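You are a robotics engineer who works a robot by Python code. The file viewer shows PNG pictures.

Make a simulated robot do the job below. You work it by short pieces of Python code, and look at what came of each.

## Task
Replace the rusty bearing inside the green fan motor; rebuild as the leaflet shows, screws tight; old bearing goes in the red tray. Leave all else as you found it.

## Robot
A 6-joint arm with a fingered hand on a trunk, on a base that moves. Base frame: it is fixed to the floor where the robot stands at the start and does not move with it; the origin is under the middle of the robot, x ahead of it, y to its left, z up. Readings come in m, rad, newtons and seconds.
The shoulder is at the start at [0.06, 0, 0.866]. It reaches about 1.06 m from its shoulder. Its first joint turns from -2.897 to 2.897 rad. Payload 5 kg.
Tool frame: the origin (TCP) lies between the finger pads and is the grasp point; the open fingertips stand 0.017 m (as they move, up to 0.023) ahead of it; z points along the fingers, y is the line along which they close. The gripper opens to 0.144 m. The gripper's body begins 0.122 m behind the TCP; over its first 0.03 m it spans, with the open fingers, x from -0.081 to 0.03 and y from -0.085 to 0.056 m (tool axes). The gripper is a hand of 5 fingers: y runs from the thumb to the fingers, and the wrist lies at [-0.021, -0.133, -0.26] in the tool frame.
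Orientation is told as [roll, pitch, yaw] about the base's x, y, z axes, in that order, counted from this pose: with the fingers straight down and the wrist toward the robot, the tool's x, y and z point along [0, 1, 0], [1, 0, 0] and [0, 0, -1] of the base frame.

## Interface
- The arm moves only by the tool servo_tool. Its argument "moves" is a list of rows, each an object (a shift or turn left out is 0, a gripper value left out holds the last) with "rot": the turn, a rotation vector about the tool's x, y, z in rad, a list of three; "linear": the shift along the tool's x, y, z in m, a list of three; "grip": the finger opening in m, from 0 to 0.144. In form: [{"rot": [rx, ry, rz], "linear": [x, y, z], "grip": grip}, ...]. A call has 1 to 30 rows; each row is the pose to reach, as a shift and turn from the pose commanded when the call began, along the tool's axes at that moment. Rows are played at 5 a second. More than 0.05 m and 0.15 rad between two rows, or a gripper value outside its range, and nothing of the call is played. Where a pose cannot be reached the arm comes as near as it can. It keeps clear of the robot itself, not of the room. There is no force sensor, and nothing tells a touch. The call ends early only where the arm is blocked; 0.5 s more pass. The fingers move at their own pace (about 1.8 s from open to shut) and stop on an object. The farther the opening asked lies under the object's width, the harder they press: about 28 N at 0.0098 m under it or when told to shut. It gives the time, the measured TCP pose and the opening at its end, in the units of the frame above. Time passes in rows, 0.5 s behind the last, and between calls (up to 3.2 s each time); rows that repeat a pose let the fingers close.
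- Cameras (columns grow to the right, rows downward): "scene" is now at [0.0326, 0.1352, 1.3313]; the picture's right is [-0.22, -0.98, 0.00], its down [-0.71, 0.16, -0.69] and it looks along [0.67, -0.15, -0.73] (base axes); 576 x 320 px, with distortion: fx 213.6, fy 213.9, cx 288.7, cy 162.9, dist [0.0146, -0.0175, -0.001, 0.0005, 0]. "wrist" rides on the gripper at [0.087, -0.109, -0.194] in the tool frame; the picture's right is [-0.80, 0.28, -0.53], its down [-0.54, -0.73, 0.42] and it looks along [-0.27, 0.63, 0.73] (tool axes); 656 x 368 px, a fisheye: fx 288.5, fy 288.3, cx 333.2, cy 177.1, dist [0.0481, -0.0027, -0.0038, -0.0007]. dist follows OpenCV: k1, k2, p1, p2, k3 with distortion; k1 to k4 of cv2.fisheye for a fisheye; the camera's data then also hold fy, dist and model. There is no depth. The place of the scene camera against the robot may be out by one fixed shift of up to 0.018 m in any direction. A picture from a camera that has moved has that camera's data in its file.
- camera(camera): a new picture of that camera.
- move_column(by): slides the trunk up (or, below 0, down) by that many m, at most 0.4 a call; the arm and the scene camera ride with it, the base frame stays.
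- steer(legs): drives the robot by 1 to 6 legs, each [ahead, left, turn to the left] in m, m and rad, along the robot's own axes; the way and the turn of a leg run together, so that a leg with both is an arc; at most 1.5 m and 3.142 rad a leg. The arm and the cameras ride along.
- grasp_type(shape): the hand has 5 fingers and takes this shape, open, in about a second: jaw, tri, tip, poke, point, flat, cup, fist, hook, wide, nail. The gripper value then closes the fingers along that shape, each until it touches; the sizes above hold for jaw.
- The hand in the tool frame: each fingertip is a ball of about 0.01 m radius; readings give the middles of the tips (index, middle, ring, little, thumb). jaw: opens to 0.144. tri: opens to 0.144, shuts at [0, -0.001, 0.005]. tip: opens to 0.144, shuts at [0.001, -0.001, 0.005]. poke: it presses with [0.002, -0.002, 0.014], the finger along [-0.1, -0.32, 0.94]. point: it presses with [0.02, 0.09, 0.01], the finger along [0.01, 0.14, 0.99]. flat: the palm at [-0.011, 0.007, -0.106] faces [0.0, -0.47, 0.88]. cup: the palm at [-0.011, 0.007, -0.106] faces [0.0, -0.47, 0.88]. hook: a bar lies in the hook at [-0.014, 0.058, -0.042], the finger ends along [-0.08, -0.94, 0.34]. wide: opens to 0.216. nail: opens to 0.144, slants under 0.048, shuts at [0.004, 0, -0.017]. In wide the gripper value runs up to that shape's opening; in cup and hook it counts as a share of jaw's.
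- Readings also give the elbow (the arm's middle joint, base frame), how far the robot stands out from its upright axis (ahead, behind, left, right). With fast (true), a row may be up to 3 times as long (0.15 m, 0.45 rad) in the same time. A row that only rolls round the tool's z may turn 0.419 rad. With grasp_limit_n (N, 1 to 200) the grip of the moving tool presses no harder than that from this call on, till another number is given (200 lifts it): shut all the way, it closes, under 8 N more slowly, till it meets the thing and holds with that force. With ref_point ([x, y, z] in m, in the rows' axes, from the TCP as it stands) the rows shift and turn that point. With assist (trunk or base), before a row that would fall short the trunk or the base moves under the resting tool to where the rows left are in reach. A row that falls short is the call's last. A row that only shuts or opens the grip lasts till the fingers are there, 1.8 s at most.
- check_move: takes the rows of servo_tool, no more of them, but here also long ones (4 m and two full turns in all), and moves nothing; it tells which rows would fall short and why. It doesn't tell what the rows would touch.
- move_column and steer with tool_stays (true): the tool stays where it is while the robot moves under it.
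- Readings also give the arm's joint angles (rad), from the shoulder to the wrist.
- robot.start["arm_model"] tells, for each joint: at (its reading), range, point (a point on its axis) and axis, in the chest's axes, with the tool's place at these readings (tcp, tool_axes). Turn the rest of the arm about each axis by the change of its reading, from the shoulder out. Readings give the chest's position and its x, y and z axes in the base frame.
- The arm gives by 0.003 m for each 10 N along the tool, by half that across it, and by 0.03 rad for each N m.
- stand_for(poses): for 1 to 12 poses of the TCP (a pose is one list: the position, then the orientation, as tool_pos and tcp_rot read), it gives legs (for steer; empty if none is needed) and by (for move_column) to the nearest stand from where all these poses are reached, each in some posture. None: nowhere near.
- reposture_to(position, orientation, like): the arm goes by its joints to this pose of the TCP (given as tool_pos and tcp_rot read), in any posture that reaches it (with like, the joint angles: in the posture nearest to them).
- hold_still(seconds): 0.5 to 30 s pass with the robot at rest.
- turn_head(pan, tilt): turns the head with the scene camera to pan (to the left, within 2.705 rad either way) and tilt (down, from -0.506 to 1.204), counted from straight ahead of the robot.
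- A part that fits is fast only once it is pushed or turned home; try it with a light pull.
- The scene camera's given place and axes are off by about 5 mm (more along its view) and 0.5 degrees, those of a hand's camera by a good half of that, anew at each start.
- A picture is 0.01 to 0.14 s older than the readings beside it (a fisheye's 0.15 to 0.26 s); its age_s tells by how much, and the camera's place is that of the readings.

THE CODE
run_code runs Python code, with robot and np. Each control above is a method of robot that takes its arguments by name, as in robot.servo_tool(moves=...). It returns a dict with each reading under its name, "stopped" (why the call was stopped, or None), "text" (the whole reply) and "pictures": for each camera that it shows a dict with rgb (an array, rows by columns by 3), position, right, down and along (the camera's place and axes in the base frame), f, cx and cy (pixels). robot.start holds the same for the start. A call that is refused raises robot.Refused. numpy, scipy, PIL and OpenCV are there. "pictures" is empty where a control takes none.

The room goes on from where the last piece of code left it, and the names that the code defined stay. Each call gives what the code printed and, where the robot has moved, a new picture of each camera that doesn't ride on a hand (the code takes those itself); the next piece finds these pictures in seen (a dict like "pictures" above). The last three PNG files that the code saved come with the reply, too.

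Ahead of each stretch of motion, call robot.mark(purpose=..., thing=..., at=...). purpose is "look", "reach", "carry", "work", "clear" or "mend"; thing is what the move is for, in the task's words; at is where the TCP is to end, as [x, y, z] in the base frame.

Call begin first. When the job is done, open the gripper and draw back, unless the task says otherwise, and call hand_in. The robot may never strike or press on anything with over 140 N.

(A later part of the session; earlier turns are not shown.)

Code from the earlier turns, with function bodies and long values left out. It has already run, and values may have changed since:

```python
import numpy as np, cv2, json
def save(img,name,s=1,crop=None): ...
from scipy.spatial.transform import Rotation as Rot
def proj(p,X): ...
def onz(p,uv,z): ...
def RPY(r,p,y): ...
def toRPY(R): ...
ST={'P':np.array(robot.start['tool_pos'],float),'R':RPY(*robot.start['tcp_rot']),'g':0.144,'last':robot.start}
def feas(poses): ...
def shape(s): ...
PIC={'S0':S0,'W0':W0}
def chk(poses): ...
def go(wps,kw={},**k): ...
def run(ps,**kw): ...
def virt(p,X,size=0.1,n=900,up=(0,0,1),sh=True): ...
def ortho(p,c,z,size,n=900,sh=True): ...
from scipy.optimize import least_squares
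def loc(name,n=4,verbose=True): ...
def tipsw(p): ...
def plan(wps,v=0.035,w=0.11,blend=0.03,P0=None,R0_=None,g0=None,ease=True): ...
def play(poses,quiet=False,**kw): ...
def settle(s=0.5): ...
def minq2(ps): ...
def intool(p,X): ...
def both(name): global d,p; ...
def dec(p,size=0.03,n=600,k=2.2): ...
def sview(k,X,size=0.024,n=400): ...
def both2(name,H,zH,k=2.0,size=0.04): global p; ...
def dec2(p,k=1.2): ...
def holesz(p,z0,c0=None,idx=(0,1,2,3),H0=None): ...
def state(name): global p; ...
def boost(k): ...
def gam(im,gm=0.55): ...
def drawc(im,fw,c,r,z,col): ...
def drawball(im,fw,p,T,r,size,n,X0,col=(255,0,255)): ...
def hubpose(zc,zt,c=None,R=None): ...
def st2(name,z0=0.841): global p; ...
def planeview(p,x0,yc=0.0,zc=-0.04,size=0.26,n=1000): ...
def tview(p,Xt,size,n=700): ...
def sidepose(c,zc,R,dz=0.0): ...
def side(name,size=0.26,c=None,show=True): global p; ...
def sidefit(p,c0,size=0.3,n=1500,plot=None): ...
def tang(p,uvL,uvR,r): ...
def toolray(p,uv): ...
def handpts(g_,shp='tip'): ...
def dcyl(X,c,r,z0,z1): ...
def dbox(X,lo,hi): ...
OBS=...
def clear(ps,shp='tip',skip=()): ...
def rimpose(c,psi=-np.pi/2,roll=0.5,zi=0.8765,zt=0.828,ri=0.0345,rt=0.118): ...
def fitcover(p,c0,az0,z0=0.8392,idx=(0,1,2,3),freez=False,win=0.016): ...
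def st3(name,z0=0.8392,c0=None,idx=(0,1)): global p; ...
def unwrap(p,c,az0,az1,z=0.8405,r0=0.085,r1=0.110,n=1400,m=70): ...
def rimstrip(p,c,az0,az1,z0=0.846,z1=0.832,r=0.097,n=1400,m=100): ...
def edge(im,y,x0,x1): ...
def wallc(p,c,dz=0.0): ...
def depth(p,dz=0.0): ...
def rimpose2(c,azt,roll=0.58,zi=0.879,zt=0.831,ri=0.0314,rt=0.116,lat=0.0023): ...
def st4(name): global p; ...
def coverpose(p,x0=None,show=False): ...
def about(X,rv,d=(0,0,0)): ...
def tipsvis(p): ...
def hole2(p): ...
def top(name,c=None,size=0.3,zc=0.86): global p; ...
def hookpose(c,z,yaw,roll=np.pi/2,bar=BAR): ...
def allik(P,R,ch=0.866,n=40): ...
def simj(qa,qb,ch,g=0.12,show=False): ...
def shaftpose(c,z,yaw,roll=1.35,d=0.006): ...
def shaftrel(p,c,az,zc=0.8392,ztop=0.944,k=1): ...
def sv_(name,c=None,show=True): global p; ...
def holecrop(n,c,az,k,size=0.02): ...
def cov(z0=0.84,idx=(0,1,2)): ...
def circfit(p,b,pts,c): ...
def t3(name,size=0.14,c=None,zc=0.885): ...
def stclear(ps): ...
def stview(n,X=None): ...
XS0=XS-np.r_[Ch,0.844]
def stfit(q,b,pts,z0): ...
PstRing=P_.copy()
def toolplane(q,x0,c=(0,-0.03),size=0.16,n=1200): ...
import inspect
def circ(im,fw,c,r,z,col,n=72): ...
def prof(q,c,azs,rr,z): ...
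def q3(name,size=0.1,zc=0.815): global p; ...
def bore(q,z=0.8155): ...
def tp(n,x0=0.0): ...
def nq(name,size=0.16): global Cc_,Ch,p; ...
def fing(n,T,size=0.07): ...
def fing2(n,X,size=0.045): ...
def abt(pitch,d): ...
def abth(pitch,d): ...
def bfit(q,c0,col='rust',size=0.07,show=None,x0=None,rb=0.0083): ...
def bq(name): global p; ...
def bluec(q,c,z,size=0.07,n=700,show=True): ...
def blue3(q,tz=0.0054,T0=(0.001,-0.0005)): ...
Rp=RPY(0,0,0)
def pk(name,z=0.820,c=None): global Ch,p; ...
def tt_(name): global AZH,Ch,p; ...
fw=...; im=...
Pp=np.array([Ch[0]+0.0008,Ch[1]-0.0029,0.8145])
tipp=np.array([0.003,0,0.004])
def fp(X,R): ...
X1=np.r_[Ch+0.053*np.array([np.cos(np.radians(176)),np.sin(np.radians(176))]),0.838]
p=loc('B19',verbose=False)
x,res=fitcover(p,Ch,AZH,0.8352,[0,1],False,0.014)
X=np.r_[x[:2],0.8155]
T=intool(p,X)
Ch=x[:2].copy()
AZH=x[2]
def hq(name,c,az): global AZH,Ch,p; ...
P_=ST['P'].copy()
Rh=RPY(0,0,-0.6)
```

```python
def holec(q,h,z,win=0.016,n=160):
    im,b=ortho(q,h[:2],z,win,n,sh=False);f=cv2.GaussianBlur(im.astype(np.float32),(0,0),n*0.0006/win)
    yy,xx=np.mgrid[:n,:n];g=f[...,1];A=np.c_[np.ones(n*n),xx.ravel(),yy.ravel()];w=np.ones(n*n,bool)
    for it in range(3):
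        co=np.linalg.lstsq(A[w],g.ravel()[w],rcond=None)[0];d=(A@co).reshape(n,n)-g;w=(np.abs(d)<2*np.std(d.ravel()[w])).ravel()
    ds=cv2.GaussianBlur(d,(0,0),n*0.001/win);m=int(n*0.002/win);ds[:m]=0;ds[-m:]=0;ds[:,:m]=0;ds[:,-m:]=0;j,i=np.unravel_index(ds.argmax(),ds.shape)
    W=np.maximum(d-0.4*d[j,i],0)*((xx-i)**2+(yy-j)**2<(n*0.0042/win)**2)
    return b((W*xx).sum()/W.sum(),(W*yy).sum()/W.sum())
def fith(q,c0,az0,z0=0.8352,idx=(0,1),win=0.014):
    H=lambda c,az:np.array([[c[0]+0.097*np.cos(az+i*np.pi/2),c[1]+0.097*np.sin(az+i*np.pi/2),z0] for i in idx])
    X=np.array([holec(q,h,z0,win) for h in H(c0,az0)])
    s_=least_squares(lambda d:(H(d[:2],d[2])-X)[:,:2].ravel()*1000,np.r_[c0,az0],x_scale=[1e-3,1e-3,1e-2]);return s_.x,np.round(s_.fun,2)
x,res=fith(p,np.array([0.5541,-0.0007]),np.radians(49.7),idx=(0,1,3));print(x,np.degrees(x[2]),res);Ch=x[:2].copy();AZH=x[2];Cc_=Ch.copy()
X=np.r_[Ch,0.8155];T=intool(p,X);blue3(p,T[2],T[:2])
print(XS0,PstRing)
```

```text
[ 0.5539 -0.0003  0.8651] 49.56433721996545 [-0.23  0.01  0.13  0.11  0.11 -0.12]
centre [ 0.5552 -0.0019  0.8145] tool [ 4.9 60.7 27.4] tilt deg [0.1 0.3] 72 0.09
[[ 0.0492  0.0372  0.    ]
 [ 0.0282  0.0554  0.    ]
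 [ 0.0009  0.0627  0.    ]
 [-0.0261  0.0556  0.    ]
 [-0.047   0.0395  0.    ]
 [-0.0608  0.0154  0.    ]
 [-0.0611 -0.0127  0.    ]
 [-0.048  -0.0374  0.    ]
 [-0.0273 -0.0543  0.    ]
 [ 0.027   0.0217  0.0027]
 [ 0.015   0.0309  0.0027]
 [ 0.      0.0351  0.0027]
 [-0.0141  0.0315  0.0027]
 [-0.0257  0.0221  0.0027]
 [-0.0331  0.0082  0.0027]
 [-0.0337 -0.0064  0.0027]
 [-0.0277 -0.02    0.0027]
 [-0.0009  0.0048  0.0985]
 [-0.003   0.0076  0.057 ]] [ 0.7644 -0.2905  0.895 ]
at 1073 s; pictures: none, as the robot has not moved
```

```python
P_=ST['P'].copy();Rs=RPY(0,0,0)
robot.mark(purpose='clear',thing='fan motor housing',at=[0.53,0.01,0.90])
r=go([(P_+[0.006,-0.004,0.003],Rh,None,0.01),(P_+[0.02,-0.012,0.06],RPY(0,0,-0.5),None,0.03)],blend=0.006)
r=shape('tri');ST['last']=r;ST['g']=0.144
robot.mark(purpose='reach',thing='stator',at=[0.7645,-0.2905,0.891])
wps=[((0.62,-0.06,1.08),RPY(0,0,-0.15),0.07,0.045),((0.715,-0.17,1.09),Rs,0.04,0.045),((0.7645,-0.2905,1.06),Rs,0.032,0.04),((0.7645,-0.2905,0.965),Rs,0.032,0.03)]
ps=plan(wps,blend=0.05);print(feas(ps),minq2(ps),len(ps));clear(ps,'tri',skip=('shaft','dome','flange'))
r=run(ps,grasp_limit_n=14);settle()
p=loc('S50');im,b,fw=virt(p,(0.7685,-0.291,0.89),0.18,1000);im=np.ascontiguousarray(gam(im,0.7))
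for z,r_ in ((0.844,0.0625),(0.8705,0.02),(0.901,0.0085),(0.944,0.007)): circ(im,fw,(0.7685,-0.291),r_,z,(255,255,0),40)
save(im,'a.png')
```

```text
t 1074.7 pos [0.5226, 0.0166, 0.9029] rot [-0.001, 0.002, -0.502] w 0.0004 | err mm [0.1 0.2 0.9] mrad [ 0.  2. -2.] stopped None
t 1075.6 pos [0.5227, 0.0166, 0.9027] rot [-0.001, 0.002, -0.502] w 0.1378 | err mm [0.2 0.2 0.7] mrad [ 0.  2. -2.] stopped None
[[0.0108, 0.0761, 0.0065], [-0.013, 0.0802, 0.0065], [-0.0346, -0.0102, -0.0784], [-0.0516, -0.0121, -0.0886], [0.0002, -0.0781, 0.0037]]
(np.float64(0.4419239004997769), np.float64(0.009606712829846212), np.float64(0.6517327948230136), array([ 0.5204,  1.5569,  0.    ,  0.0349, -0.8268,  2.7638, -1.4895])) -0.28648406012247857 17
leaf 35 mm@0 [-21, -133, -260]
Traceback (most recent call last):
  File "code500", line 8, in <module>
    r=run(ps,grasp_limit_n=14);settle()
  File "code8", line 9, in run
    assert 'every row is in reach' in c,c['text']
           ^^^^^^^^^^^^^^^^^^^^^^^^^^^^
AssertionError: would fall short: row 11, 12, 13 (row 11: the arm is stretched; short by 0.008 m and 0.0 rad; another posture of the arm reaches the last pose; with assist the robot looks for a place from which the rows are in reach)
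fingertips at the last pose, as now bent (base frame): [[0.841, -0.278, 0.958], [0.846, -0.302, 0.959], [0.754, -0.325, 1.043], [0.752, -0.342, 1.053], [0.682, -0.29, 0.962]]
at 1078 s; pictures: scene
```

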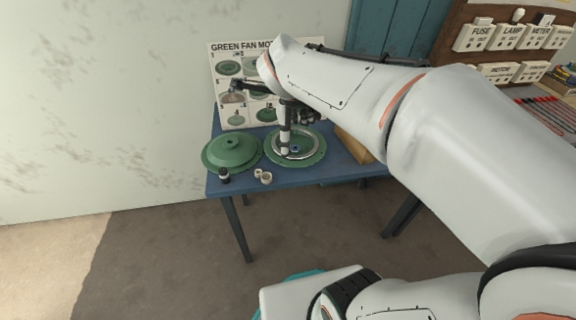

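```python
wps=[((0.62,-0.04,1.0),RPY(0,0,-0.15),0.05,0.045),((0.705,-0.15,1.02),Rs,0.032,0.045),((0.7645,-0.2905,1.01),Rs,0.032,0.04),((0.7645,-0.2905,0.965),Rs,0.032,0.025)]
ps=plan(wps,blend=0.04);print(feas(ps),minq2(ps),len(ps));clear(ps,'tri',skip=('shaft','dome','flange'));stclear(ps[4:-2])
r=run(ps,grasp_limit_n=14);settle()
p=loc('S50');im,b,fw=virt(p,(0.7685,-0.291,0.89),0.18,1000);im=np.ascontiguousarray(gam(im,0.7))
for z,r_ in ((0.844,0.0625),(0.8705,0.02),(0.901,0.0085),(0.944,0.007)): circ(im,fw,(0.7685,-0.291),r_,z,(255,255,0),40)
save(im,'a.png')
```

```text
(np.float64(6.277392883165213e-06), np.float64(0.03224784037351588), np.float64(0.24566995767169356), array([ 0.5008,  0.6766,  0.    ,  0.7268, -0.0751,  1.3865, -0.9331])) -0.27487920677097055 15
leaf 35 mm@0 [-21, -133, -260]
{'red': np.float64(0.047), 'leaf': np.float64(-0.013), 'block': np.float64(0.071), 'yel': np.float64(0.134)}
t 1083.7 pos [0.7657, -0.2919, 0.9643] rot [-0.001, 0.0, 0.001] w 0.0299 | err mm [ 1.2 -1.4 -0.7] mrad [-1. -0.  1.] stopped None
S50 43 pose [ 0.7655 -0.2916  0.9638] [ 0.0003 -0.0003  0.0012] vs cmd [ 1.  -1.1 -1.2] [ 0.3 -0.3  1.2]
at 1084 s; pictures: scene, a.png
```

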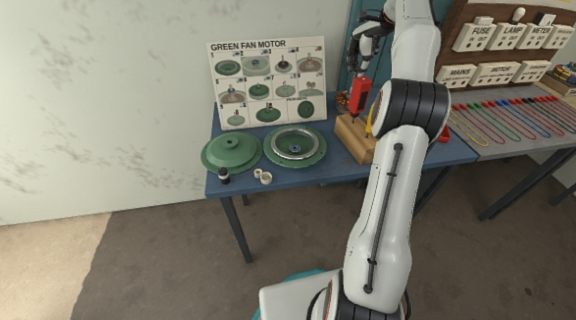

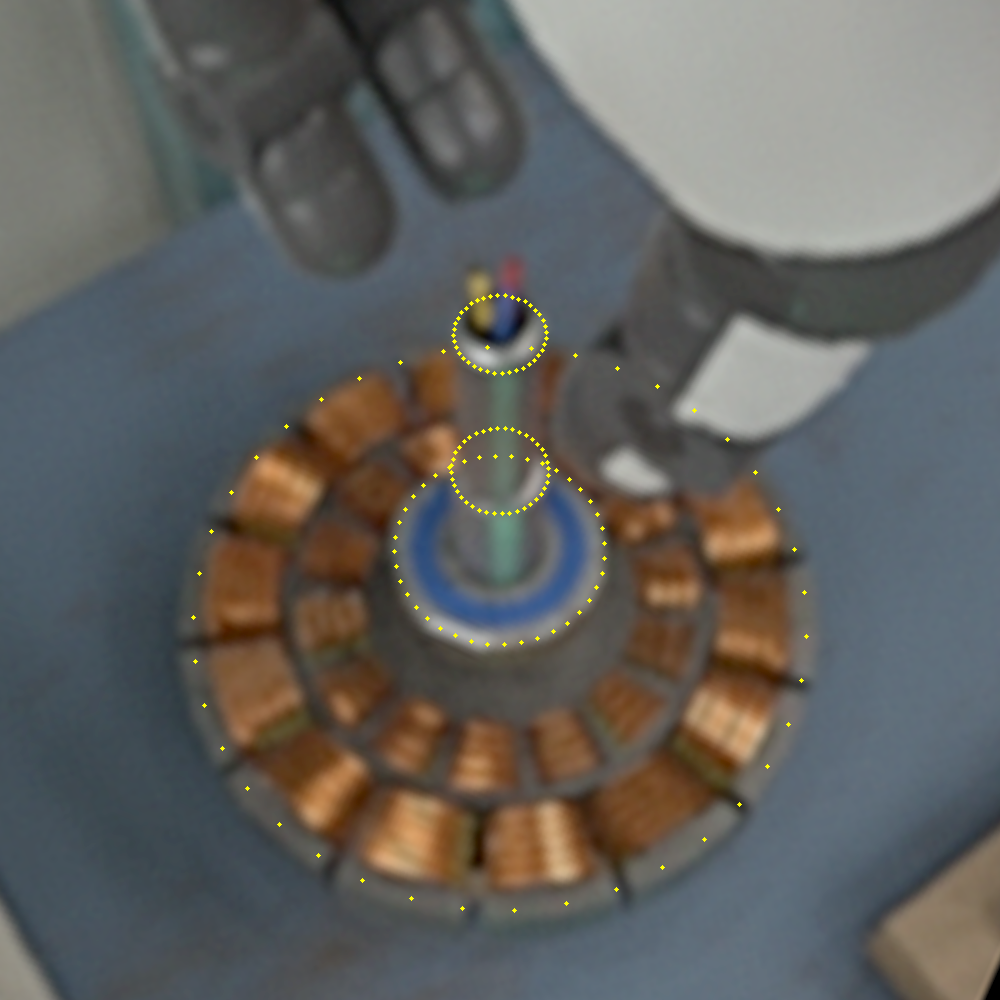

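```python
Ps_=np.array([0.7650,-0.2900,0.8900])
r=go([(Ps_+[0,0,0.012],Rs,None,0.025),(Ps_,Rs,None,0.008)],blend=0.004)
r=play([(Ps_,Rs,0.0)]*4,grasp_limit_n=14);settle()
p=loc('S51');print(np.round(p['tips'][[0,1,4]]*1000,1).tolist())
im,b,fw=virt(p,(0.7685,-0.291,0.87),0.16,900);save(gam(im,0.7),'a.png')
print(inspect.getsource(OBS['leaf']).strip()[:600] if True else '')
wps=[((0.765,-0.29,0.95),Rs,None,0.02),((0.755,-0.28,1.025),Rs,None,0.03),((0.70,-0.18,1.065),Rs,None,0.03),((0.64,-0.07,1.04),Rs,None,0.035),((0.552,0.0,1.0),Rs,None,0.035),((0.552,0.0,0.96),Rs,None,0.02)]
ps=plan(wps,blend=0.04);print(feas(ps),minq2(ps),len(ps));stclear(ps[5:]);print(chk(ps)['text'][:100])
```

```text
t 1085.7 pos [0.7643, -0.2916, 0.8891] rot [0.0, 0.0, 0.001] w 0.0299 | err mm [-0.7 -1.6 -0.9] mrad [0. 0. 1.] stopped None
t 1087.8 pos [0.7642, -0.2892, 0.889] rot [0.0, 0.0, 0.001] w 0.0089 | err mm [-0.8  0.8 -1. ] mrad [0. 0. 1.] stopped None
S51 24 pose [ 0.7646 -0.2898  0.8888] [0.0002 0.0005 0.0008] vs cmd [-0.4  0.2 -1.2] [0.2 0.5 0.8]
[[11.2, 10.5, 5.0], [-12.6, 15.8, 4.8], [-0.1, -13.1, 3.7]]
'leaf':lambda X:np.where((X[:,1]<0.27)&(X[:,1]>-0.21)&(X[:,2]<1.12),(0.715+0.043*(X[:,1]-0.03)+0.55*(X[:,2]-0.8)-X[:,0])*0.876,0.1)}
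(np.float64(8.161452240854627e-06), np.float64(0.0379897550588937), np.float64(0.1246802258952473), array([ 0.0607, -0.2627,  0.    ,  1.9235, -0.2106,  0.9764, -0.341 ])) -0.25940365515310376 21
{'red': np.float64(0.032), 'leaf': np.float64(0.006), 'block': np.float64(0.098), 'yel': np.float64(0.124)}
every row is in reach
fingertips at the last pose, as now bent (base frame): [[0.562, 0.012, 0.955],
at 1088 s; pictures: scene, a.png
```

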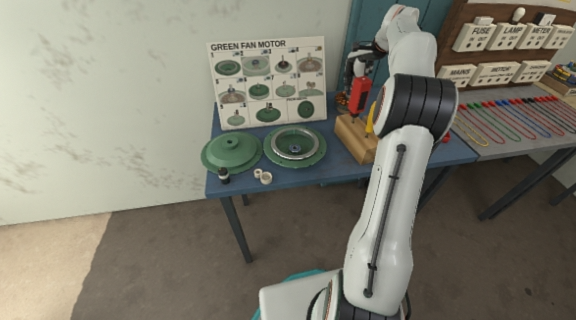

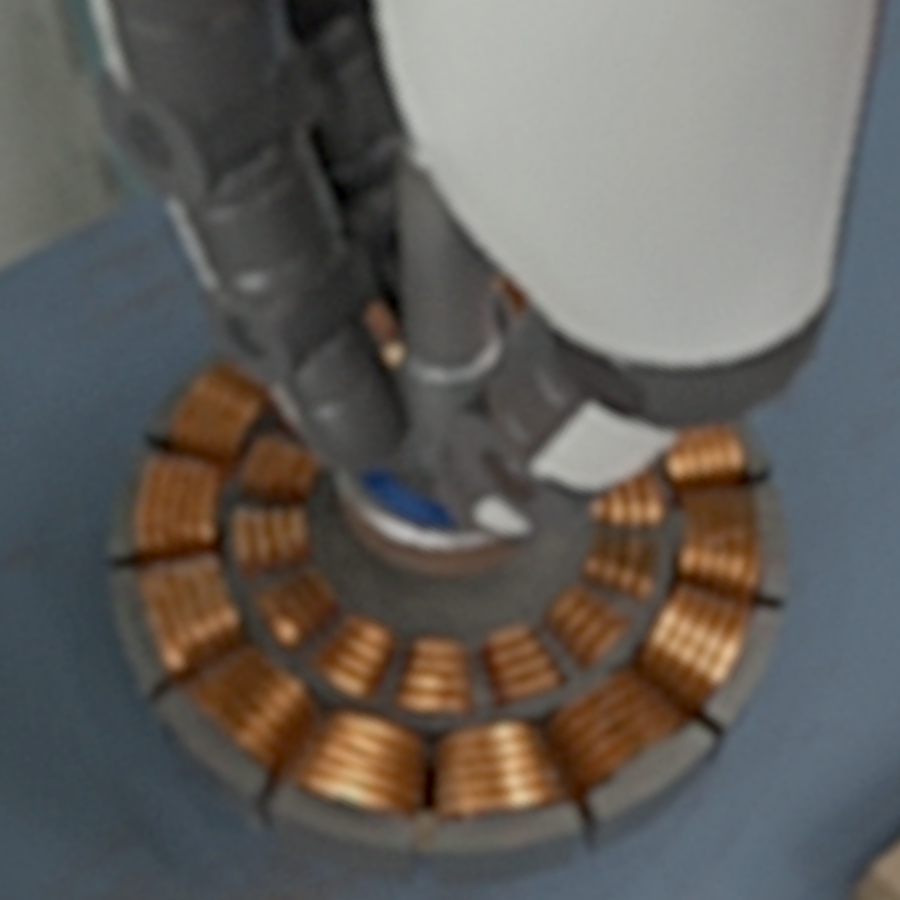

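```python
def mkref(q,C,mask,zf,size=0.16,n=800,maxn=70,md=22):
    im,b=ortho(q,C[:2],C[2],size,n,sh=False);g=cv2.cvtColor(im,cv2.COLOR_RGB2GRAY)
    yy,xx=np.mgrid[:n,:n];dx=-(yy-(n-1)/2)/n*size;dy=-(xx-(n-1)/2)/n*size
    m=mask(dx,dy).astype(np.uint8)*255
    f=cv2.goodFeaturesToTrack(cv2.GaussianBlur(g,(0,0),3),maxn,0.02,md,mask=m,blockSize=17)[:,0]
    X=np.array([b(*u) for u in f]);uv=proj(q,X);z=zf(np.linalg.norm(X[:,:2]-C[:2],axis=1))
    X=np.array([onz(q,u,zz)[0] for u,zz in zip(uv,z)])
    return dict(q=q,C=np.array(C),L=X-C,f=f,im=im)
def trk(ref,q,C0,R0=np.eye(3),show=False):
    """pose of the part (centre, rotation from its reference pose) by patch matching"""
    def patch(q,C,R,L,h):
        u=np.arange(-h,h+1)*0.0003;U,V=np.meshgrid(u,u);P=C+(L+np.stack([U,V,0*U],-1))@R.T
        uv=proj(q,P.reshape(-1,3)).reshape(*U.shape,2).astype(np.float32);g=np.log(q['rgb'].astype(np.float32).mean(-1)+12)
        return cv2.remap(g,uv[...,0],uv[...,1],cv2.INTER_CUBIC)
    C=np.array(C0,float);R=R0.copy()
    for S in (16,6,3):
        uv=[];L=[]
        for l in ref['L']:
            T=patch(ref['q'],ref['C'],np.eye(3),l,14);I=patch(q,C,R,l,14+S);m=cv2.matchTemplate(I,T,cv2.TM_CCOEFF_NORMED);j,i=np.unravel_index(m.argmax(),m.shape)
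            if m[j,i]<0.7 or i in(0,2*S) or j in(0,2*S): continue
            di=0.5*(m[j,i-1]-m[j,i+1])/(m[j,i-1]-2*m[j,i]+m[j,i+1]);dj=0.5*(m[j-1,i]-m[j+1,i])/(m[j-1,i]-2*m[j,i]+m[j+1,i])
            uv.append(proj(q,C+R@(l+np.array([i+di-S,j+dj-S,0])*0.0003))[0]);L.append(l)
        uv=np.array(uv);L=np.array(L)
        s=least_squares(lambda d:(proj(q,C+d[:3]+Rot.from_rotvec(d[3:]).apply(L@R.T))-uv).ravel(),np.zeros(6),x_scale=[1e-3]*3+[1e-2]*3,loss='soft_l1',f_scale=0.2)
        C=C+s.x[:3];R=Rot.from_rotvec(s.x[3:]).as_matrix()@R
    print('centre',np.round(C,4),'tool',np.round(intool(q,C)*1000,1),'rot deg',np.round(np.degrees(Rot.from_matrix(R).as_rotvec()),2),'n',len(L),'mad px',np.median(np.abs(s.fun)).round(2))
    return C,R
az_=lambda dx,dy:np.degrees(np.arctan2(dy,dx))%360
SREF=mkref(PIC['S50'],np.array([0.7685,-0.291,0.844]),lambda dx,dy:(np.hypot(dx,dy)>0.026)&(np.hypot(dx,dy)<0.0625)&(az_(dx,dy)>55)&(az_(dx,dy)<225),lambda r:np.where(r>0.059,0.844,0.8462))
im=SREF['im'].copy()
for u in SREF['f']: cv2.circle(im,(int(u[0]),int(u[1])),4,(255,0,0),-1)
C1,R1=trk(SREF,PIC['S51'],SREF['C'])
robot.mark(purpose='carry',thing='stator',at=[0.551,0.0,0.892])
r=go([(Ps_+[0,0,0.012],Rs,None,0.005),(Ps_+[0,0,0.042],Rs,None,0.012)],blend=0.002);settle()
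p=loc('S52');C2,R2=trk(SREF,p,C1+[0,0,0.038],R1);print(np.round(p['tips'][[0,1,4]]*1000,1).tolist())
a,b,fw=virt(p,C2+[0,0,0.02],0.16,800);save(np.hstack([im,gam(a,0.7)]),'a.png')
```

```text
centre [ 0.7691 -0.2917  0.8431] tool [-1.9  4.6 45.7] rot deg [ 0.44 -0.83  0.21] n 53 mad px 0.22
t 1090.1 pos [0.7635, -0.2911, 0.9309] rot [0.0, 0.002, 0.001] w 0.0073 | err mm [-1.5 -1.1 -1.1] mrad [-0.  2.  1.] stopped None
S52 33 pose [ 0.7644 -0.2911  0.9319] [0.0002 0.001  0.0006] vs cmd [-0.6 -1.1 -0.1] [0.2 1.  0.6]
centre [ 0.773  -0.2935  0.8742] tool [-2.5  8.6 57.8] rot deg [6.6  4.27 0.73] n 5 mad px 0.11
[[11.8, 10.5, 4.9], [-12.6, 15.8, 4.8], [-0.2, -10.8, 2.5]]
at 1091 s; pictures: scene, a.png
```

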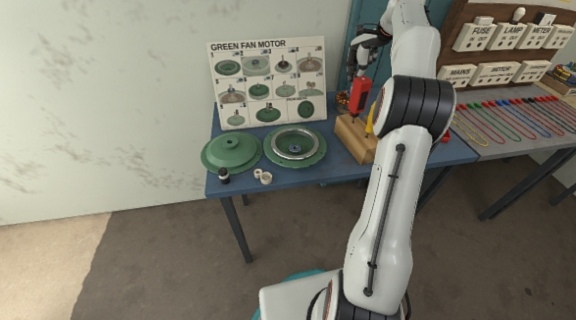

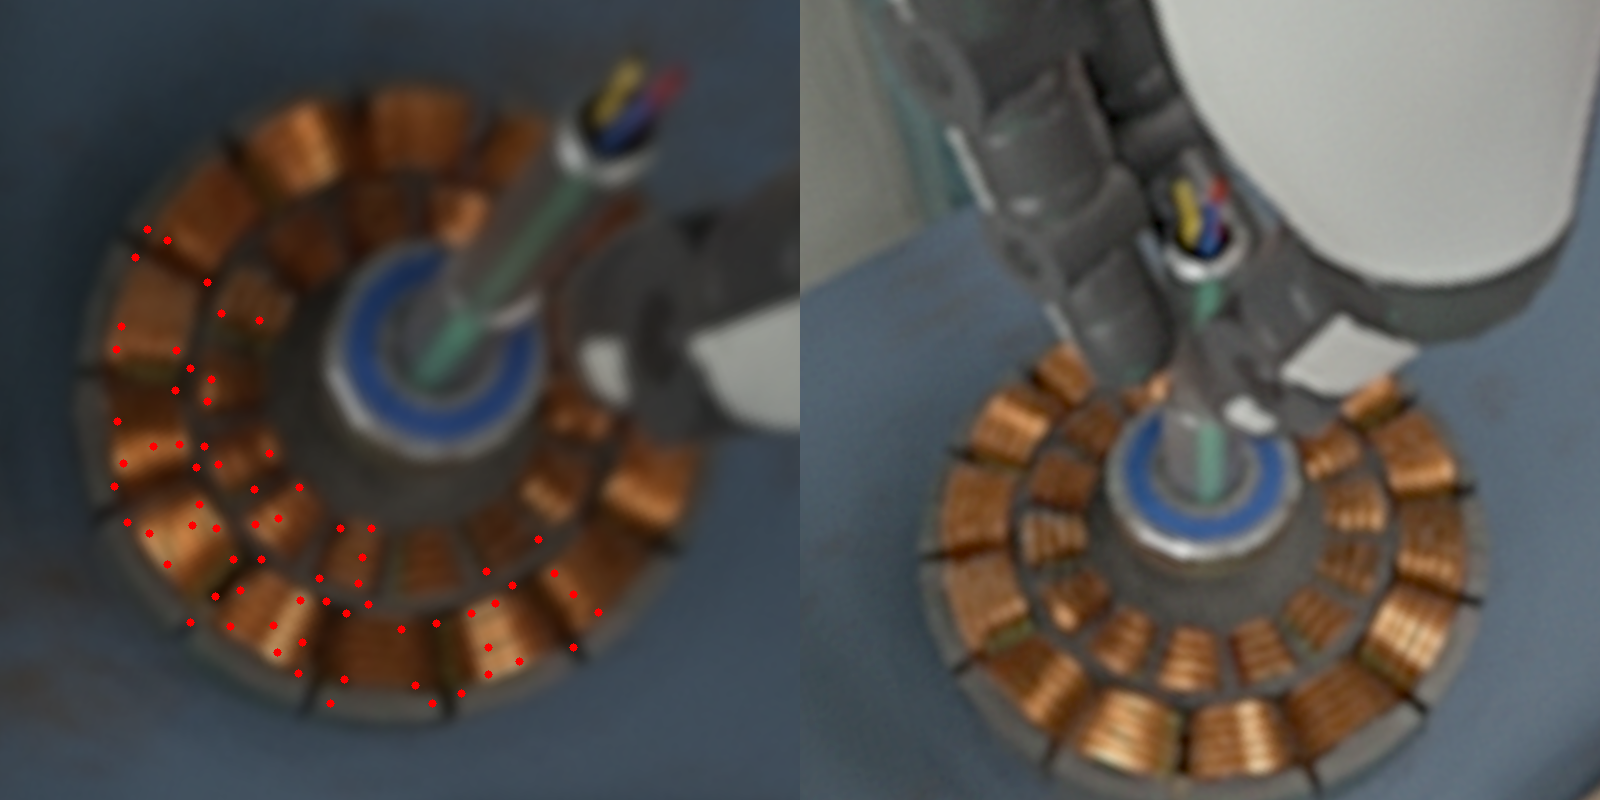

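```python
C2,R2=trk(SREF,p,C1,R1)
C2,R2=trk(SREF,p,C2,R2)
print(bluec(p,C2[:2],0.8705)[:3],bluec(PIC['S50'],C2[:2],0.8705)[:3])
```

```text
centre [ 0.7696 -0.2924  0.8449] tool [-1.4  5.3 87.1] rot deg [ 0.81 -0.19 -0.2 ] n 58 mad px 0.14
centre [ 0.7696 -0.2924  0.8448] tool [-1.4  5.3 87.1] rot deg [ 0.79 -0.14 -0.2 ] n 58 mad px 0.13
(array([ 0.7706, -0.2929,  0.8705]), np.float64(0.014390129562140579), 43) (array([ 0.769 , -0.291 ,  0.8705]), np.float64(0.01434191761599387), 46)
at 1091 s; pictures: none, as the robot has not moved
```

```python
Ps_=np.array([0.7660,-0.2912,0.8900])
robot.mark(purpose='mend',thing='stator',at=Ps_.tolist())
r=play([(ST['P'],Rs,0.028)])
r=go([(Ps_,Rs,None,0.015)])
r=play([(Ps_,Rs,0.0)]*4,grasp_limit_n=22);settle()
p=loc('S53');print(np.round(p['tips'][[0,1,4]]*1000,1).tolist(),ST['last']['gripper_width']);C1,R1=trk(SREF,p,SREF['C'])
robot.mark(purpose='carry',thing='stator',at=[0.551,0.0,0.892])
r=go([(Ps_+[0,0,0.012],Rs,None,0.004)]);settle()
p=loc('S54');C2,R2=trk(SREF,p,C1+[0,0,0.006],R1);print(np.round(p['tips'][[0,1,4]]*1000,1).tolist(),ST['last']['gripper_width'])
a,b,fw=virt(p,C2+[0,0,0.02],0.16,800);save(gam(a,0.7),'a.png')
```

```text
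t 1092.1 pos [0.7646, -0.2904, 0.9323] rot [-0.001, 0.0, 0.001] w 0.0269 | err mm [-0.4 -0.4  0.3] mrad [-1. -0.  1.] stopped None
t 1093.4 pos [0.7648, -0.2916, 0.8894] rot [0.0, 0.0, 0.001] w 0.0269 | err mm [-1.2 -0.4 -0.6] mrad [0. 0. 1.] stopped None
t 1095.5 pos [0.7648, -0.2915, 0.8891] rot [-0.001, 0.0, 0.003] w 0.0048 | err mm [-1.2 -0.3 -0.9] mrad [-1. -0.  3.] stopped None
S53 24 pose [ 0.765  -0.2913  0.8891] [-0.0002 -0.0001  0.0018] vs cmd [-1.  -0.1 -0.9] [-0.2 -0.1  1.8]
[[13.3, 11.0, 4.9], [-11.6, 15.3, 5.9], [0.2, -12.5, 4.4]] 0.0044
centre [ 0.7698 -0.2927  0.8431] tool [-1.4  4.8 46.1] rot deg [1.   0.01 0.15] n 57 mad px 0.19
t 1097.5 pos [0.7656, -0.2925, 0.9012] rot [-0.001, 0.002, 0.001] w 0.0038 | err mm [-0.4 -1.3 -0.8] mrad [-1.  2.  1.] stopped None
S54 25 pose [ 0.7659 -0.2923  0.9006] [0.0007 0.0022 0.0009] vs cmd [-0.1 -1.1 -1.4] [0.7 2.2 0.9]
centre [ 0.77   -0.293   0.8536] tool [-0.8  4.1 47. ] rot deg [ 1.99  2.31 -0.55] n 51 mad px 0.26
[[11.9, 10.4, 5.4], [-13.1, 15.1, 6.0], [0.0, -10.5, 4.5]] 0.0038
at 1098 s; pictures: scene, a.png
```

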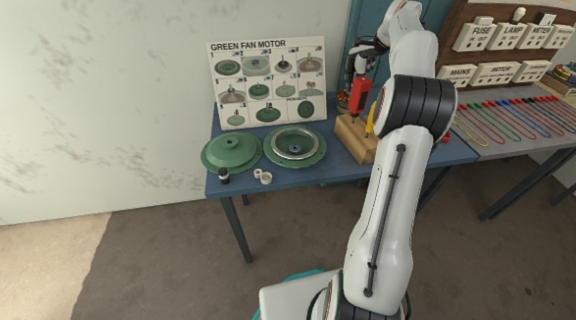

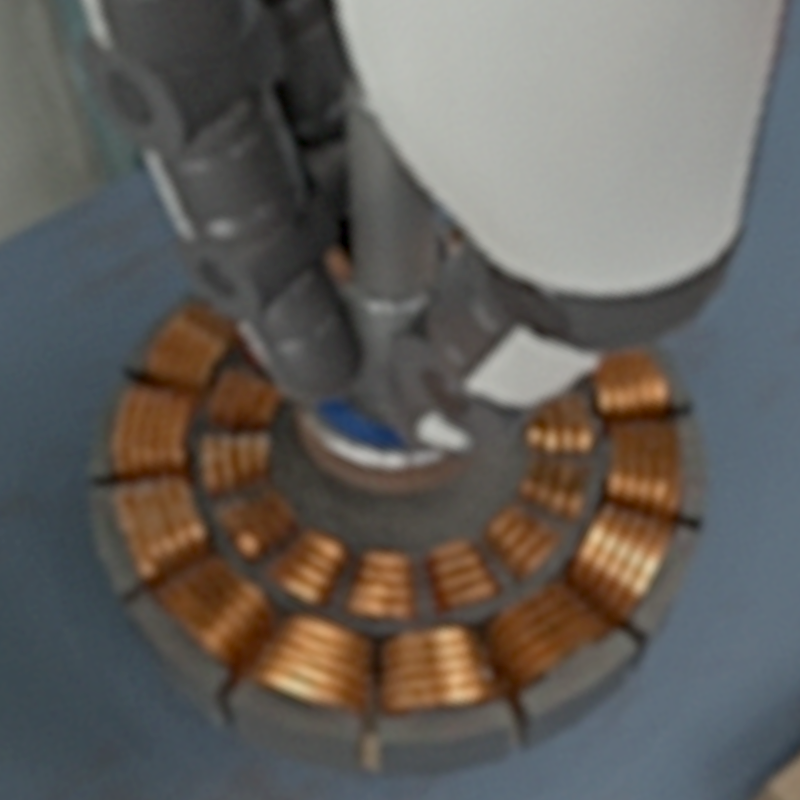

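```python
r=go([(Ps_+[0,0,0.04],Rs,None,0.012)]);settle()
p=loc('S55');C2,R2=trk(SREF,p,C2+[0,0,0.028],R2);print(np.round(p['tips'][[0,1,4]]*1000,1).tolist(),ST['last']['gripper_width'])
wps=[((0.762,-0.29,0.97),Rs,None,0.025),((0.742,-0.28,1.045),Rs,None,0.03),((0.685,-0.185,1.075),Rs,None,0.03),((0.63,-0.07,1.045),Rs,None,0.035),((0.550,0.0,1.0),Rs,None,0.035),((0.550,0.0,0.945),Rs,None,0.02)]
ps=plan(wps,blend=0.04);print(feas(ps),minq2(ps),len(ps));stclear(ps[2:]);print(chk(ps)['text'][:100])
```

```text
t 1099.5 pos [0.7648, -0.291, 0.9294] rot [0.0, 0.002, 0.001] w 0.0041 | err mm [-1.2  0.2 -0.6] mrad [-0.  2.  1.] stopped None
S55 32 pose [ 0.7656 -0.292   0.9291] [-0.0001  0.0012  0.0005] vs cmd [-0.4 -0.8 -0.9] [-0.1  1.2  0.5]
centre [ 0.7695 -0.2927  0.8814] tool [-0.7  3.9 47.8] rot deg [ 2.91  3.39 -0.8 ] n 51 mad px 0.23
[[11.9, 10.4, 5.4], [-13.1, 15.1, 6.0], [0.0, -10.5, 4.5]] 0.0041
(np.float64(9.62751772446589e-06), np.float64(0.036823065743303844), np.float64(0.12891500985851267), array([ 0.0564, -0.2716,  0.    ,  1.9654, -0.2008,  0.9368, -0.3257])) -0.2650451173180926 20
{'red': np.float64(0.017), 'leaf': np.float64(0.03), 'block': np.float64(0.087), 'yel': np.float64(0.11)}
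every row is in reach
fingertips at the last pose, as now bent (base frame): [[0.56, 0.012, 0.94], [
at 1100 s; pictures: scene
```

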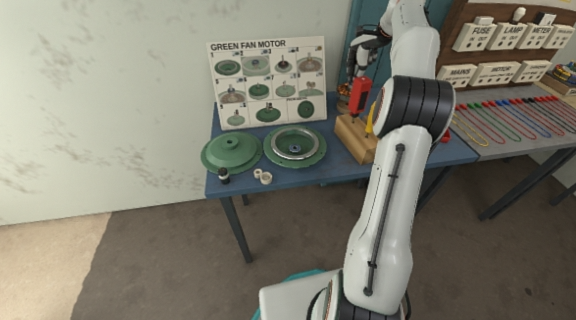

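```python
wps[2]=((0.691,-0.185,1.075),Rs,None,0.03);ps=plan(wps,blend=0.04);stclear(ps[2:])
r=run(ps);settle()
p=loc('S56');P0,R0=p['pose'];C3,R3=trk(SREF,p,P0+R0@np.array([-0.0007,0.0039,0.050]),R2);C3,R3=trk(SREF,p,C3,R3);print(np.round(p['tips'][[0,1,4]]*1000,1).tolist(),ST['last']['gripper_width'])
print(fith(p,Ch,AZH,idx=(0,1)),'stub',C3+R3@[0,0,-0.04])
a,b,fw=virt(p,C3,0.25,1000);save(gam(a,0.7),'a.png')
```

```text
{'red': np.float64(0.021), 'leaf': np.float64(0.029), 'block': np.float64(0.087), 'yel': np.float64(0.114)}
t 1104.4 pos [0.5494, 0.0013, 0.9448] rot [-0.001, 0.002, 0.001] w 0.0044 | err mm [-0.6  1.3 -0.2] mrad [-1.  2.  1.] stopped None
S56 19 pose [0.5491 0.0006 0.9442] [-0.0002  0.0022  0.0003] vs cmd [-0.9  0.6 -0.8] [-0.2  2.2  0.3]
centre [0.5528 0.     0.8982] tool [-0.5  3.7 45.9] rot deg [1.7  2.46 0.35] n 36 mad px 0.23
centre [ 0.5528 -0.      0.8982] tool [-0.6  3.8 46. ] rot deg [1.57 2.35 0.31] n 36 mad px 0.21
[[11.9, 10.4, 5.4], [-11.7, 14.9, 5.3], [0.0, -10.5, 4.5]] 0.0043
(array([ 0.5541, -0.0004,  0.8684]), array([-0.39, -0.03,  0.39,  0.03])) stub [0.5512 0.0011 0.8582]
at 1105 s; pictures: scene, a.png
```

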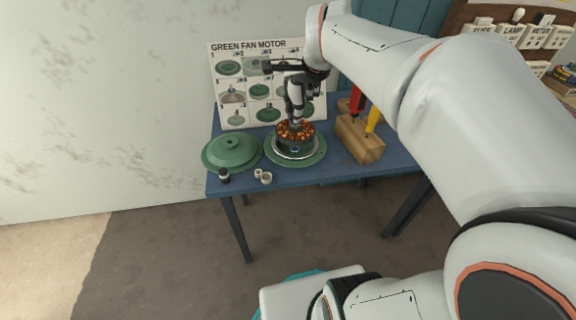

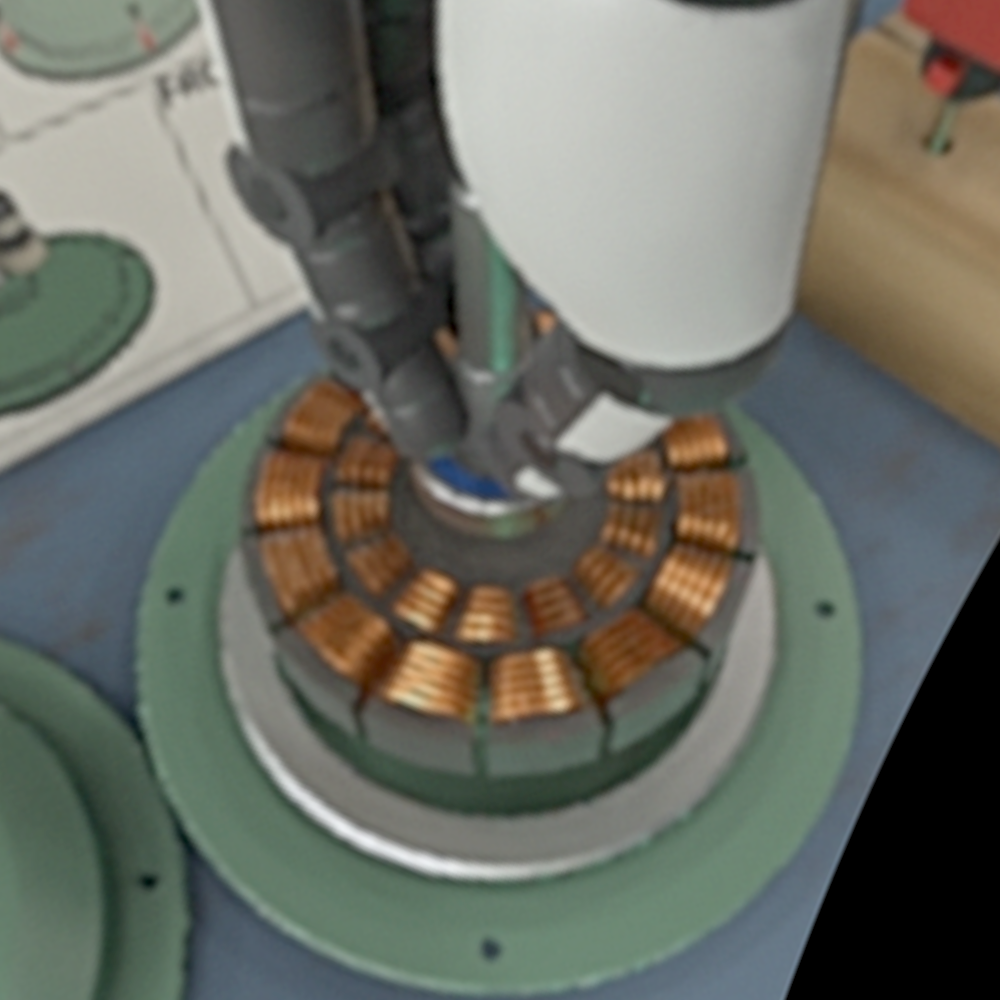

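```python
x,res=fith(p,Ch,AZH,idx=(0,1,2));print(x,res);Ch=x[:2].copy();AZH=x[2];Cc_=Ch.copy()
def stgo(C,R,ztop,gain=0.8,v=0.012):
    rv=Rot.from_matrix(R).as_rotvec();dR=Rot.from_rotvec([-gain*rv[0],-gain*rv[1],0]).as_matrix()
    Pn=np.r_[Ch,ztop]+dR@(ST['P']-C);return Pn,dR@ST['R']
Pn,Rn_=stgo(C3,R3,0.872);print(Pn,toRPY(Rn_))
r=go([(Pn+[0,0,0.008],Rn_,None,0.012),(Pn,Rn_,None,0.006)],blend=0.002);settle()
def stq(name,Rg_):
    global p,Ch
    p=loc(name,verbose=False);P0,R0=p['pose'];C,R=trk(SREF,p,P0+R0@np.array([-0.0006,0.0038,0.046]),Rg_);C,R=trk(SREF,p,C,R)
    x,res=fith(p,Ch,AZH,idx=(0,1,2));Ch=x[:2].copy();print('give',np.round((P0-ST['P'])*1000,1),'housing',np.round(x,4),'off',np.round((C[:2]-Ch)*1000,1),'stub off',np.round(((C+R@[0,0,-0.04])[:2]-Ch)*1000,1),np.round(p['tips'][[0,1,4]]*1000,1).tolist())
    a,b,fw=virt(p,C,0.19,1000);save(gam(a,0.7),'a.png');return C,R
C4,R4=stq('S57',np.eye(3))
```

```text
[ 0.554  -0.0006  0.868 ] [-0.48 -0.27  0.29 -0.15  0.2   0.42]
[0.5496 0.0004 0.9187] [-0.0217 -0.035   0.0001]
t 1106.2 pos [0.5493, 0.0, 0.9182] rot [-0.023, -0.03, 0.003] w 0.0043 | err mm [-0.3 -0.4 -0.5] mrad [-1.  5.  3.] stopped None
centre [0.5542 0.0005 0.871 ] tool [ 0.1  3.4 46.4] rot deg [1.72 2.01 0.44] n 39 mad px 0.2
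centre [0.5541 0.0005 0.8711] tool [ 0.1  3.4 46.4] rot deg [1.73 2.02 0.43] n 39 mad px 0.2
give [-0.2  1.  -1.3] housing [ 0.554  -0.0008  0.8693] off [0.1 1.3] stub off [-1.3  2.5] [[11.9, 10.4, 5.4], [-11.7, 14.9, 5.3], [0.0, -10.5, 4.5]]
at 1107 s; pictures: scene, a.png
```

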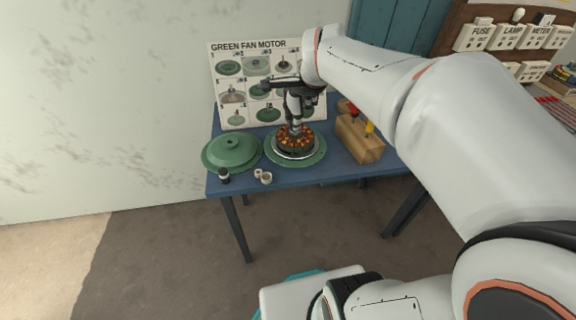

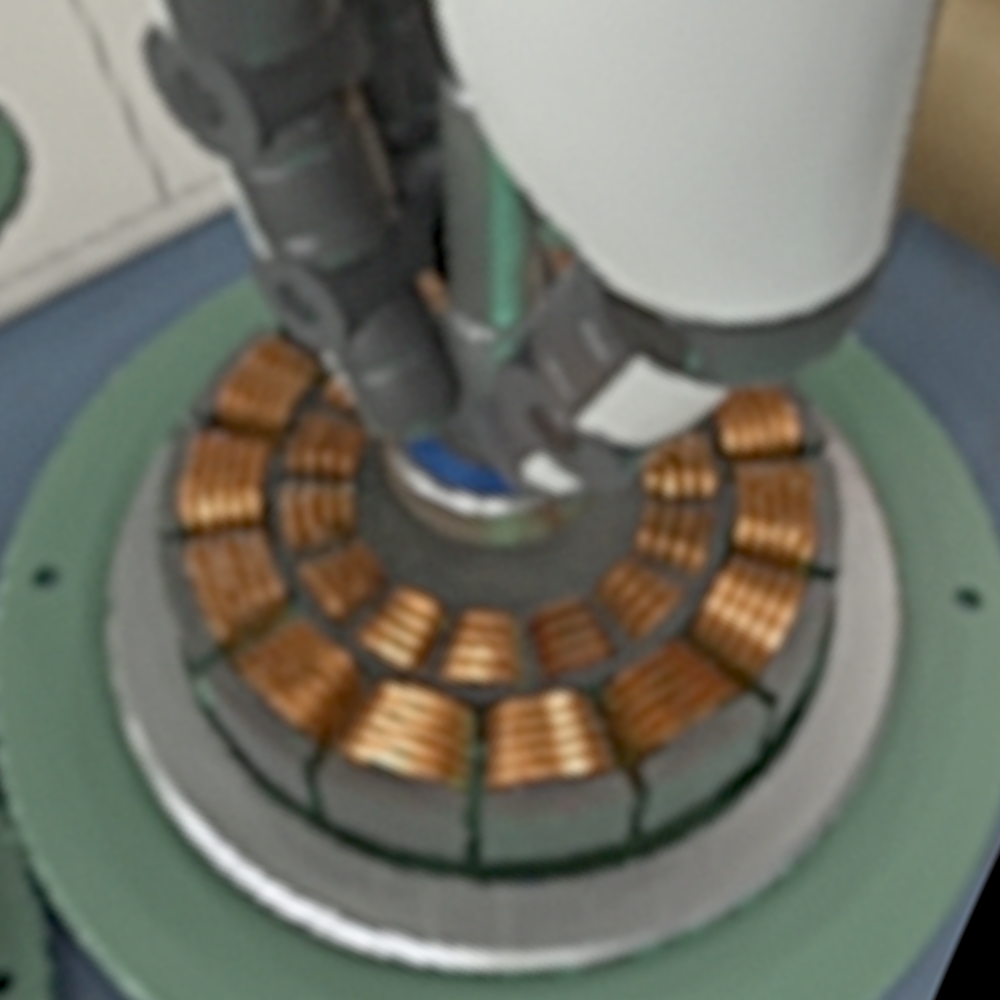

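```python
Rs2=RPY(-0.01,-0.015,0);Pn=ST['P']+[0.0002,-0.0013,0]
r=go([(Pn+[0,0,-0.003],Rs2,None,0.003),(Pn+[0,0,-0.0135],Rs2,None,0.003)],blend=0.001);settle()
C4,R4=stq('S58',R4)
```

```text
t 1108.3 pos [0.5489, 0.0002, 0.9044] rot [-0.014, -0.012, -0.001] w 0.0044 | err mm [-0.9  1.1 -0.8] mrad [-4.  3. -1.] stopped None
centre [ 0.5542 -0.0015  0.857 ] tool [-0.3  3.5 47. ] rot deg [1.84 3.06 0.14] n 46 mad px 0.23
centre [ 0.5543 -0.0016  0.8571] tool [-0.4  3.5 46.9] rot deg [1.51 2.89 0.05] n 45 mad px 0.22
give [ 0.3  0.5 -1.2] housing [ 0.554  -0.0006  0.8683] off [ 0.2 -1. ] stub off [-1.8  0. ] [[11.9, 10.4, 5.4], [-11.7, 14.9, 5.3], [0.0, -10.5, 4.5]]
at 1109 s; pictures: scene, a.png
```

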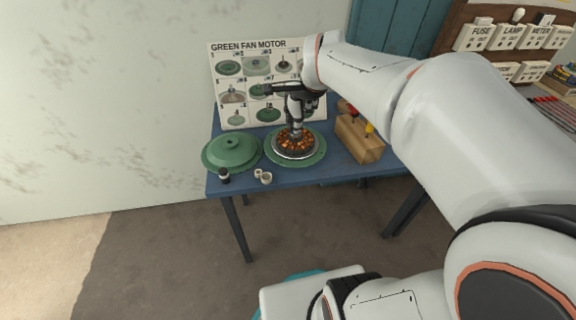

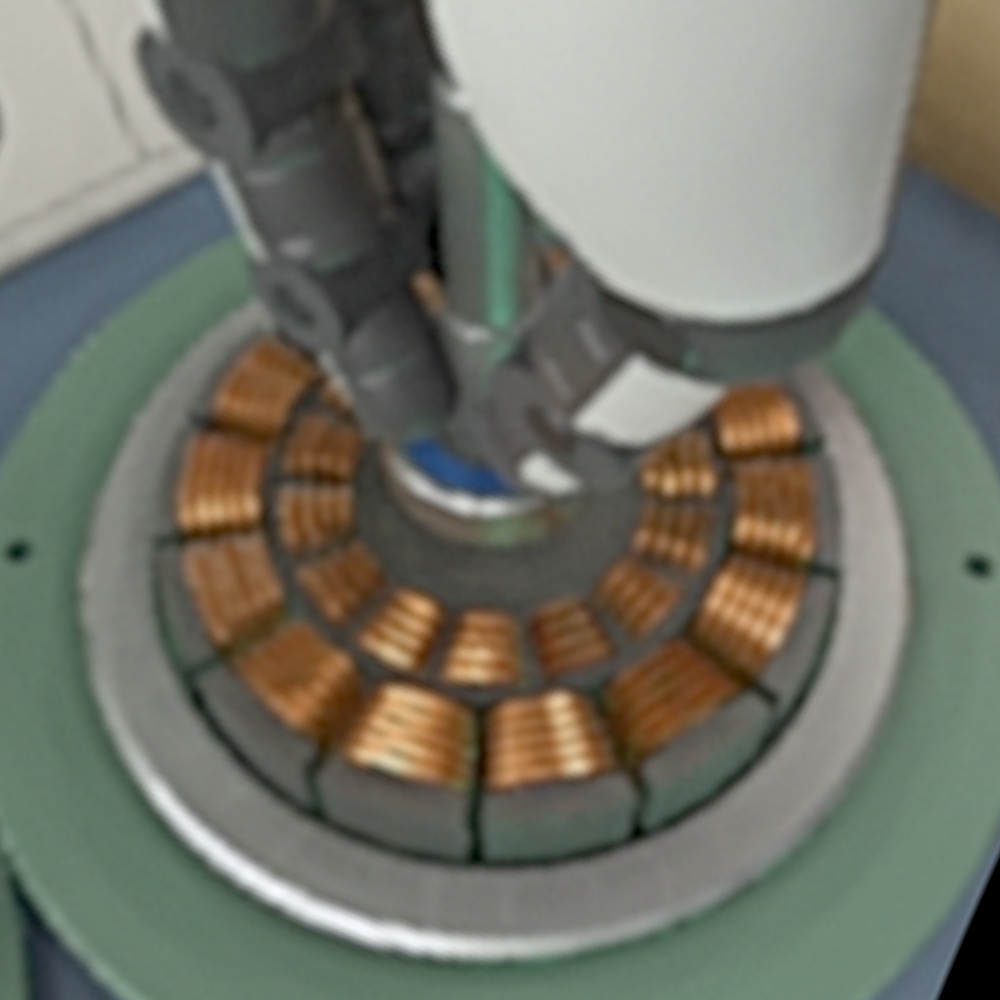

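```python
Pn=ST['P']+[0.0003,0.0004,0]
r=go([(Pn+[0,0,-0.0135],Rs2,None,0.003)]);settle()
C4,R4=stq('S59',R4)
```

```text
t 1110.5 pos [0.5482, 0.0006, 0.8905] rot [-0.016, -0.014, 0.0] w 0.0044 | err mm [-1.9  1.1 -1.2] mrad [-6.  1. -0.] stopped None
centre [ 0.5541 -0.001   0.845 ] tool [-0.5  3.9 45.7] rot deg [ 0.47  1.37 -0.12] n 43 mad px 0.25
centre [ 0.5542 -0.0011  0.8451] tool [-0.5  4.  45.6] rot deg [ 0.16  1.08 -0.14] n 41 mad px 0.24
give [-0.5  0.6 -1. ] housing [ 0.5541 -0.0008  0.8675] off [ 0.1 -0.3] stub off [-0.7 -0.2] [[11.9, 10.4, 5.4], [-11.7, 14.9, 5.3], [0.0, -10.5, 4.5]]
at 1111 s; pictures: scene, a.png
```

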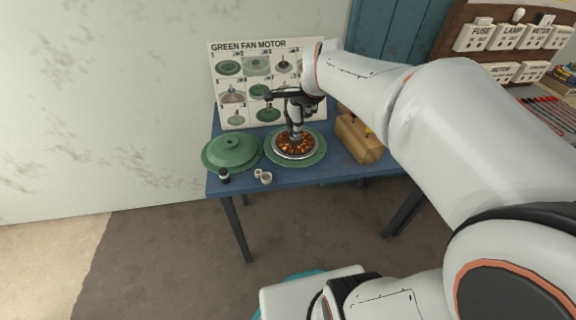

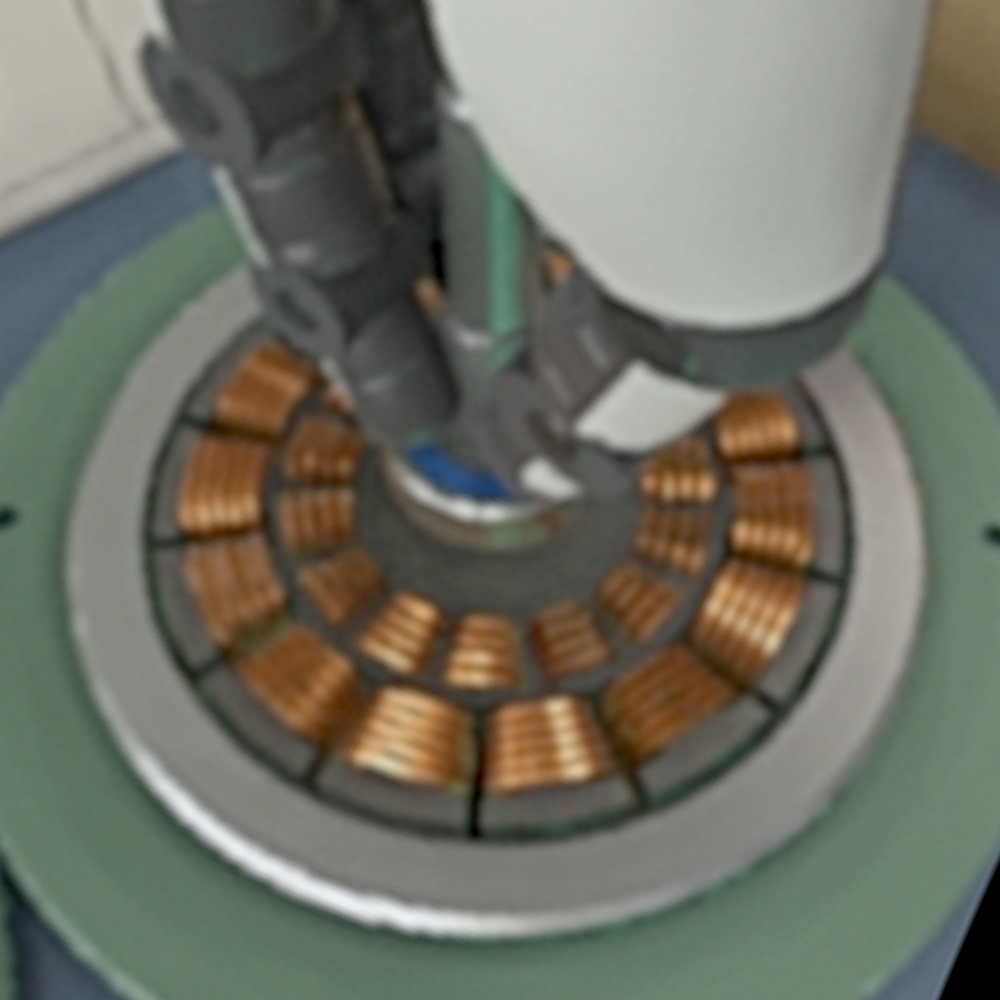

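```python
Pn=ST['P']+[0.0005,-0.0004,0]
robot.mark(purpose='work',thing='stator',at=(Pn+[0,0,-0.005]).tolist())
r=go([(Pn+[0,0,-0.012],Rs,None,0.004)])
robot.mark(purpose='clear',thing='stator',at=[Pn[0],Pn[1],0.99])
r=play([(Pn+[0,0,-0.007],Rs,0.016),(Pn+[0,0,-0.003],Rs,0.03)])
r=go([(Pn+[0,0,0.02],Rs,0.036,0.015),(Pn+[0,0,0.095],Rs,0.06,0.03)],blend=0.002);settle()
p=loc('S60');C5,R5=trk(SREF,p,np.r_[Ch,0.844]);x,res=fith(p,Ch,AZH,idx=(0,1,2));print(x,res);Ch=x[:2].copy();AZH=x[2]
print(bluec(p,Ch,0.8705)[:3]);q=PIC['X1'];x1,res=fith(q,np.array([0.5903,-0.0208]),1.102,idx=(0,1,2));print(x1,res,bluec(q,x1[:2],0.8705)[:3])
a,b,fw=virt(p,np.r_[Ch,0.86],0.17,800);a1,b,fw=virt(q,np.r_[x1[:2],0.86],0.17,800);save(gam(np.hstack([a,a1]),0.7),'a.png')
```

```text
t 1112.5 pos [0.5502, 0.0006, 0.8871] rot [-0.004, -0.007, 0.001] w 0.0046 | err mm [-0.4  1.5  7.4] mrad [-4. -5.  1.] stopped None
t 1113.5 pos [0.549, -0.0003, 0.8886] rot [-0.003, -0.001, 0.001] w 0.0239 | err mm [-1.6  0.6 -0.1] mrad [-3.  1.  1.] stopped None
t 1116.1 pos [0.5501, -0.0005, 0.9862] rot [-0.003, 0.001, 0.001] w 0.0569 | err mm [-0.5  0.4 -0.5] mrad [-3.  3.  1.] stopped None
S60 22 pose [ 0.55   -0.0008  0.9858] [-0.0033 -0.0016 -0.0001] vs cmd [-0.7  0.1 -0.9] [-3.5  0.6  0.2]
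centre [ 0.5536 -0.0006  0.8429] tool [  0.7   3.7 142.9] rot deg [-0.03  0.68 -0.1 ] n 46 mad px 0.18
[ 0.5537 -0.0006  0.8693] [-0.24 -0.32 -0.01 -0.19  0.26  0.51]
(array([ 0.5534, -0.0002,  0.8705]), np.float64(0.014169244367079246), 46)
[ 0.59   -0.0209  1.1023] [-0.   -0.1  -0.05 -0.06  0.05  0.16] (array([ 0.5901, -0.0206,  0.8705]), np.float64(0.014127062592026503), 45)
at 1117 s; pictures: scene, a.png
```

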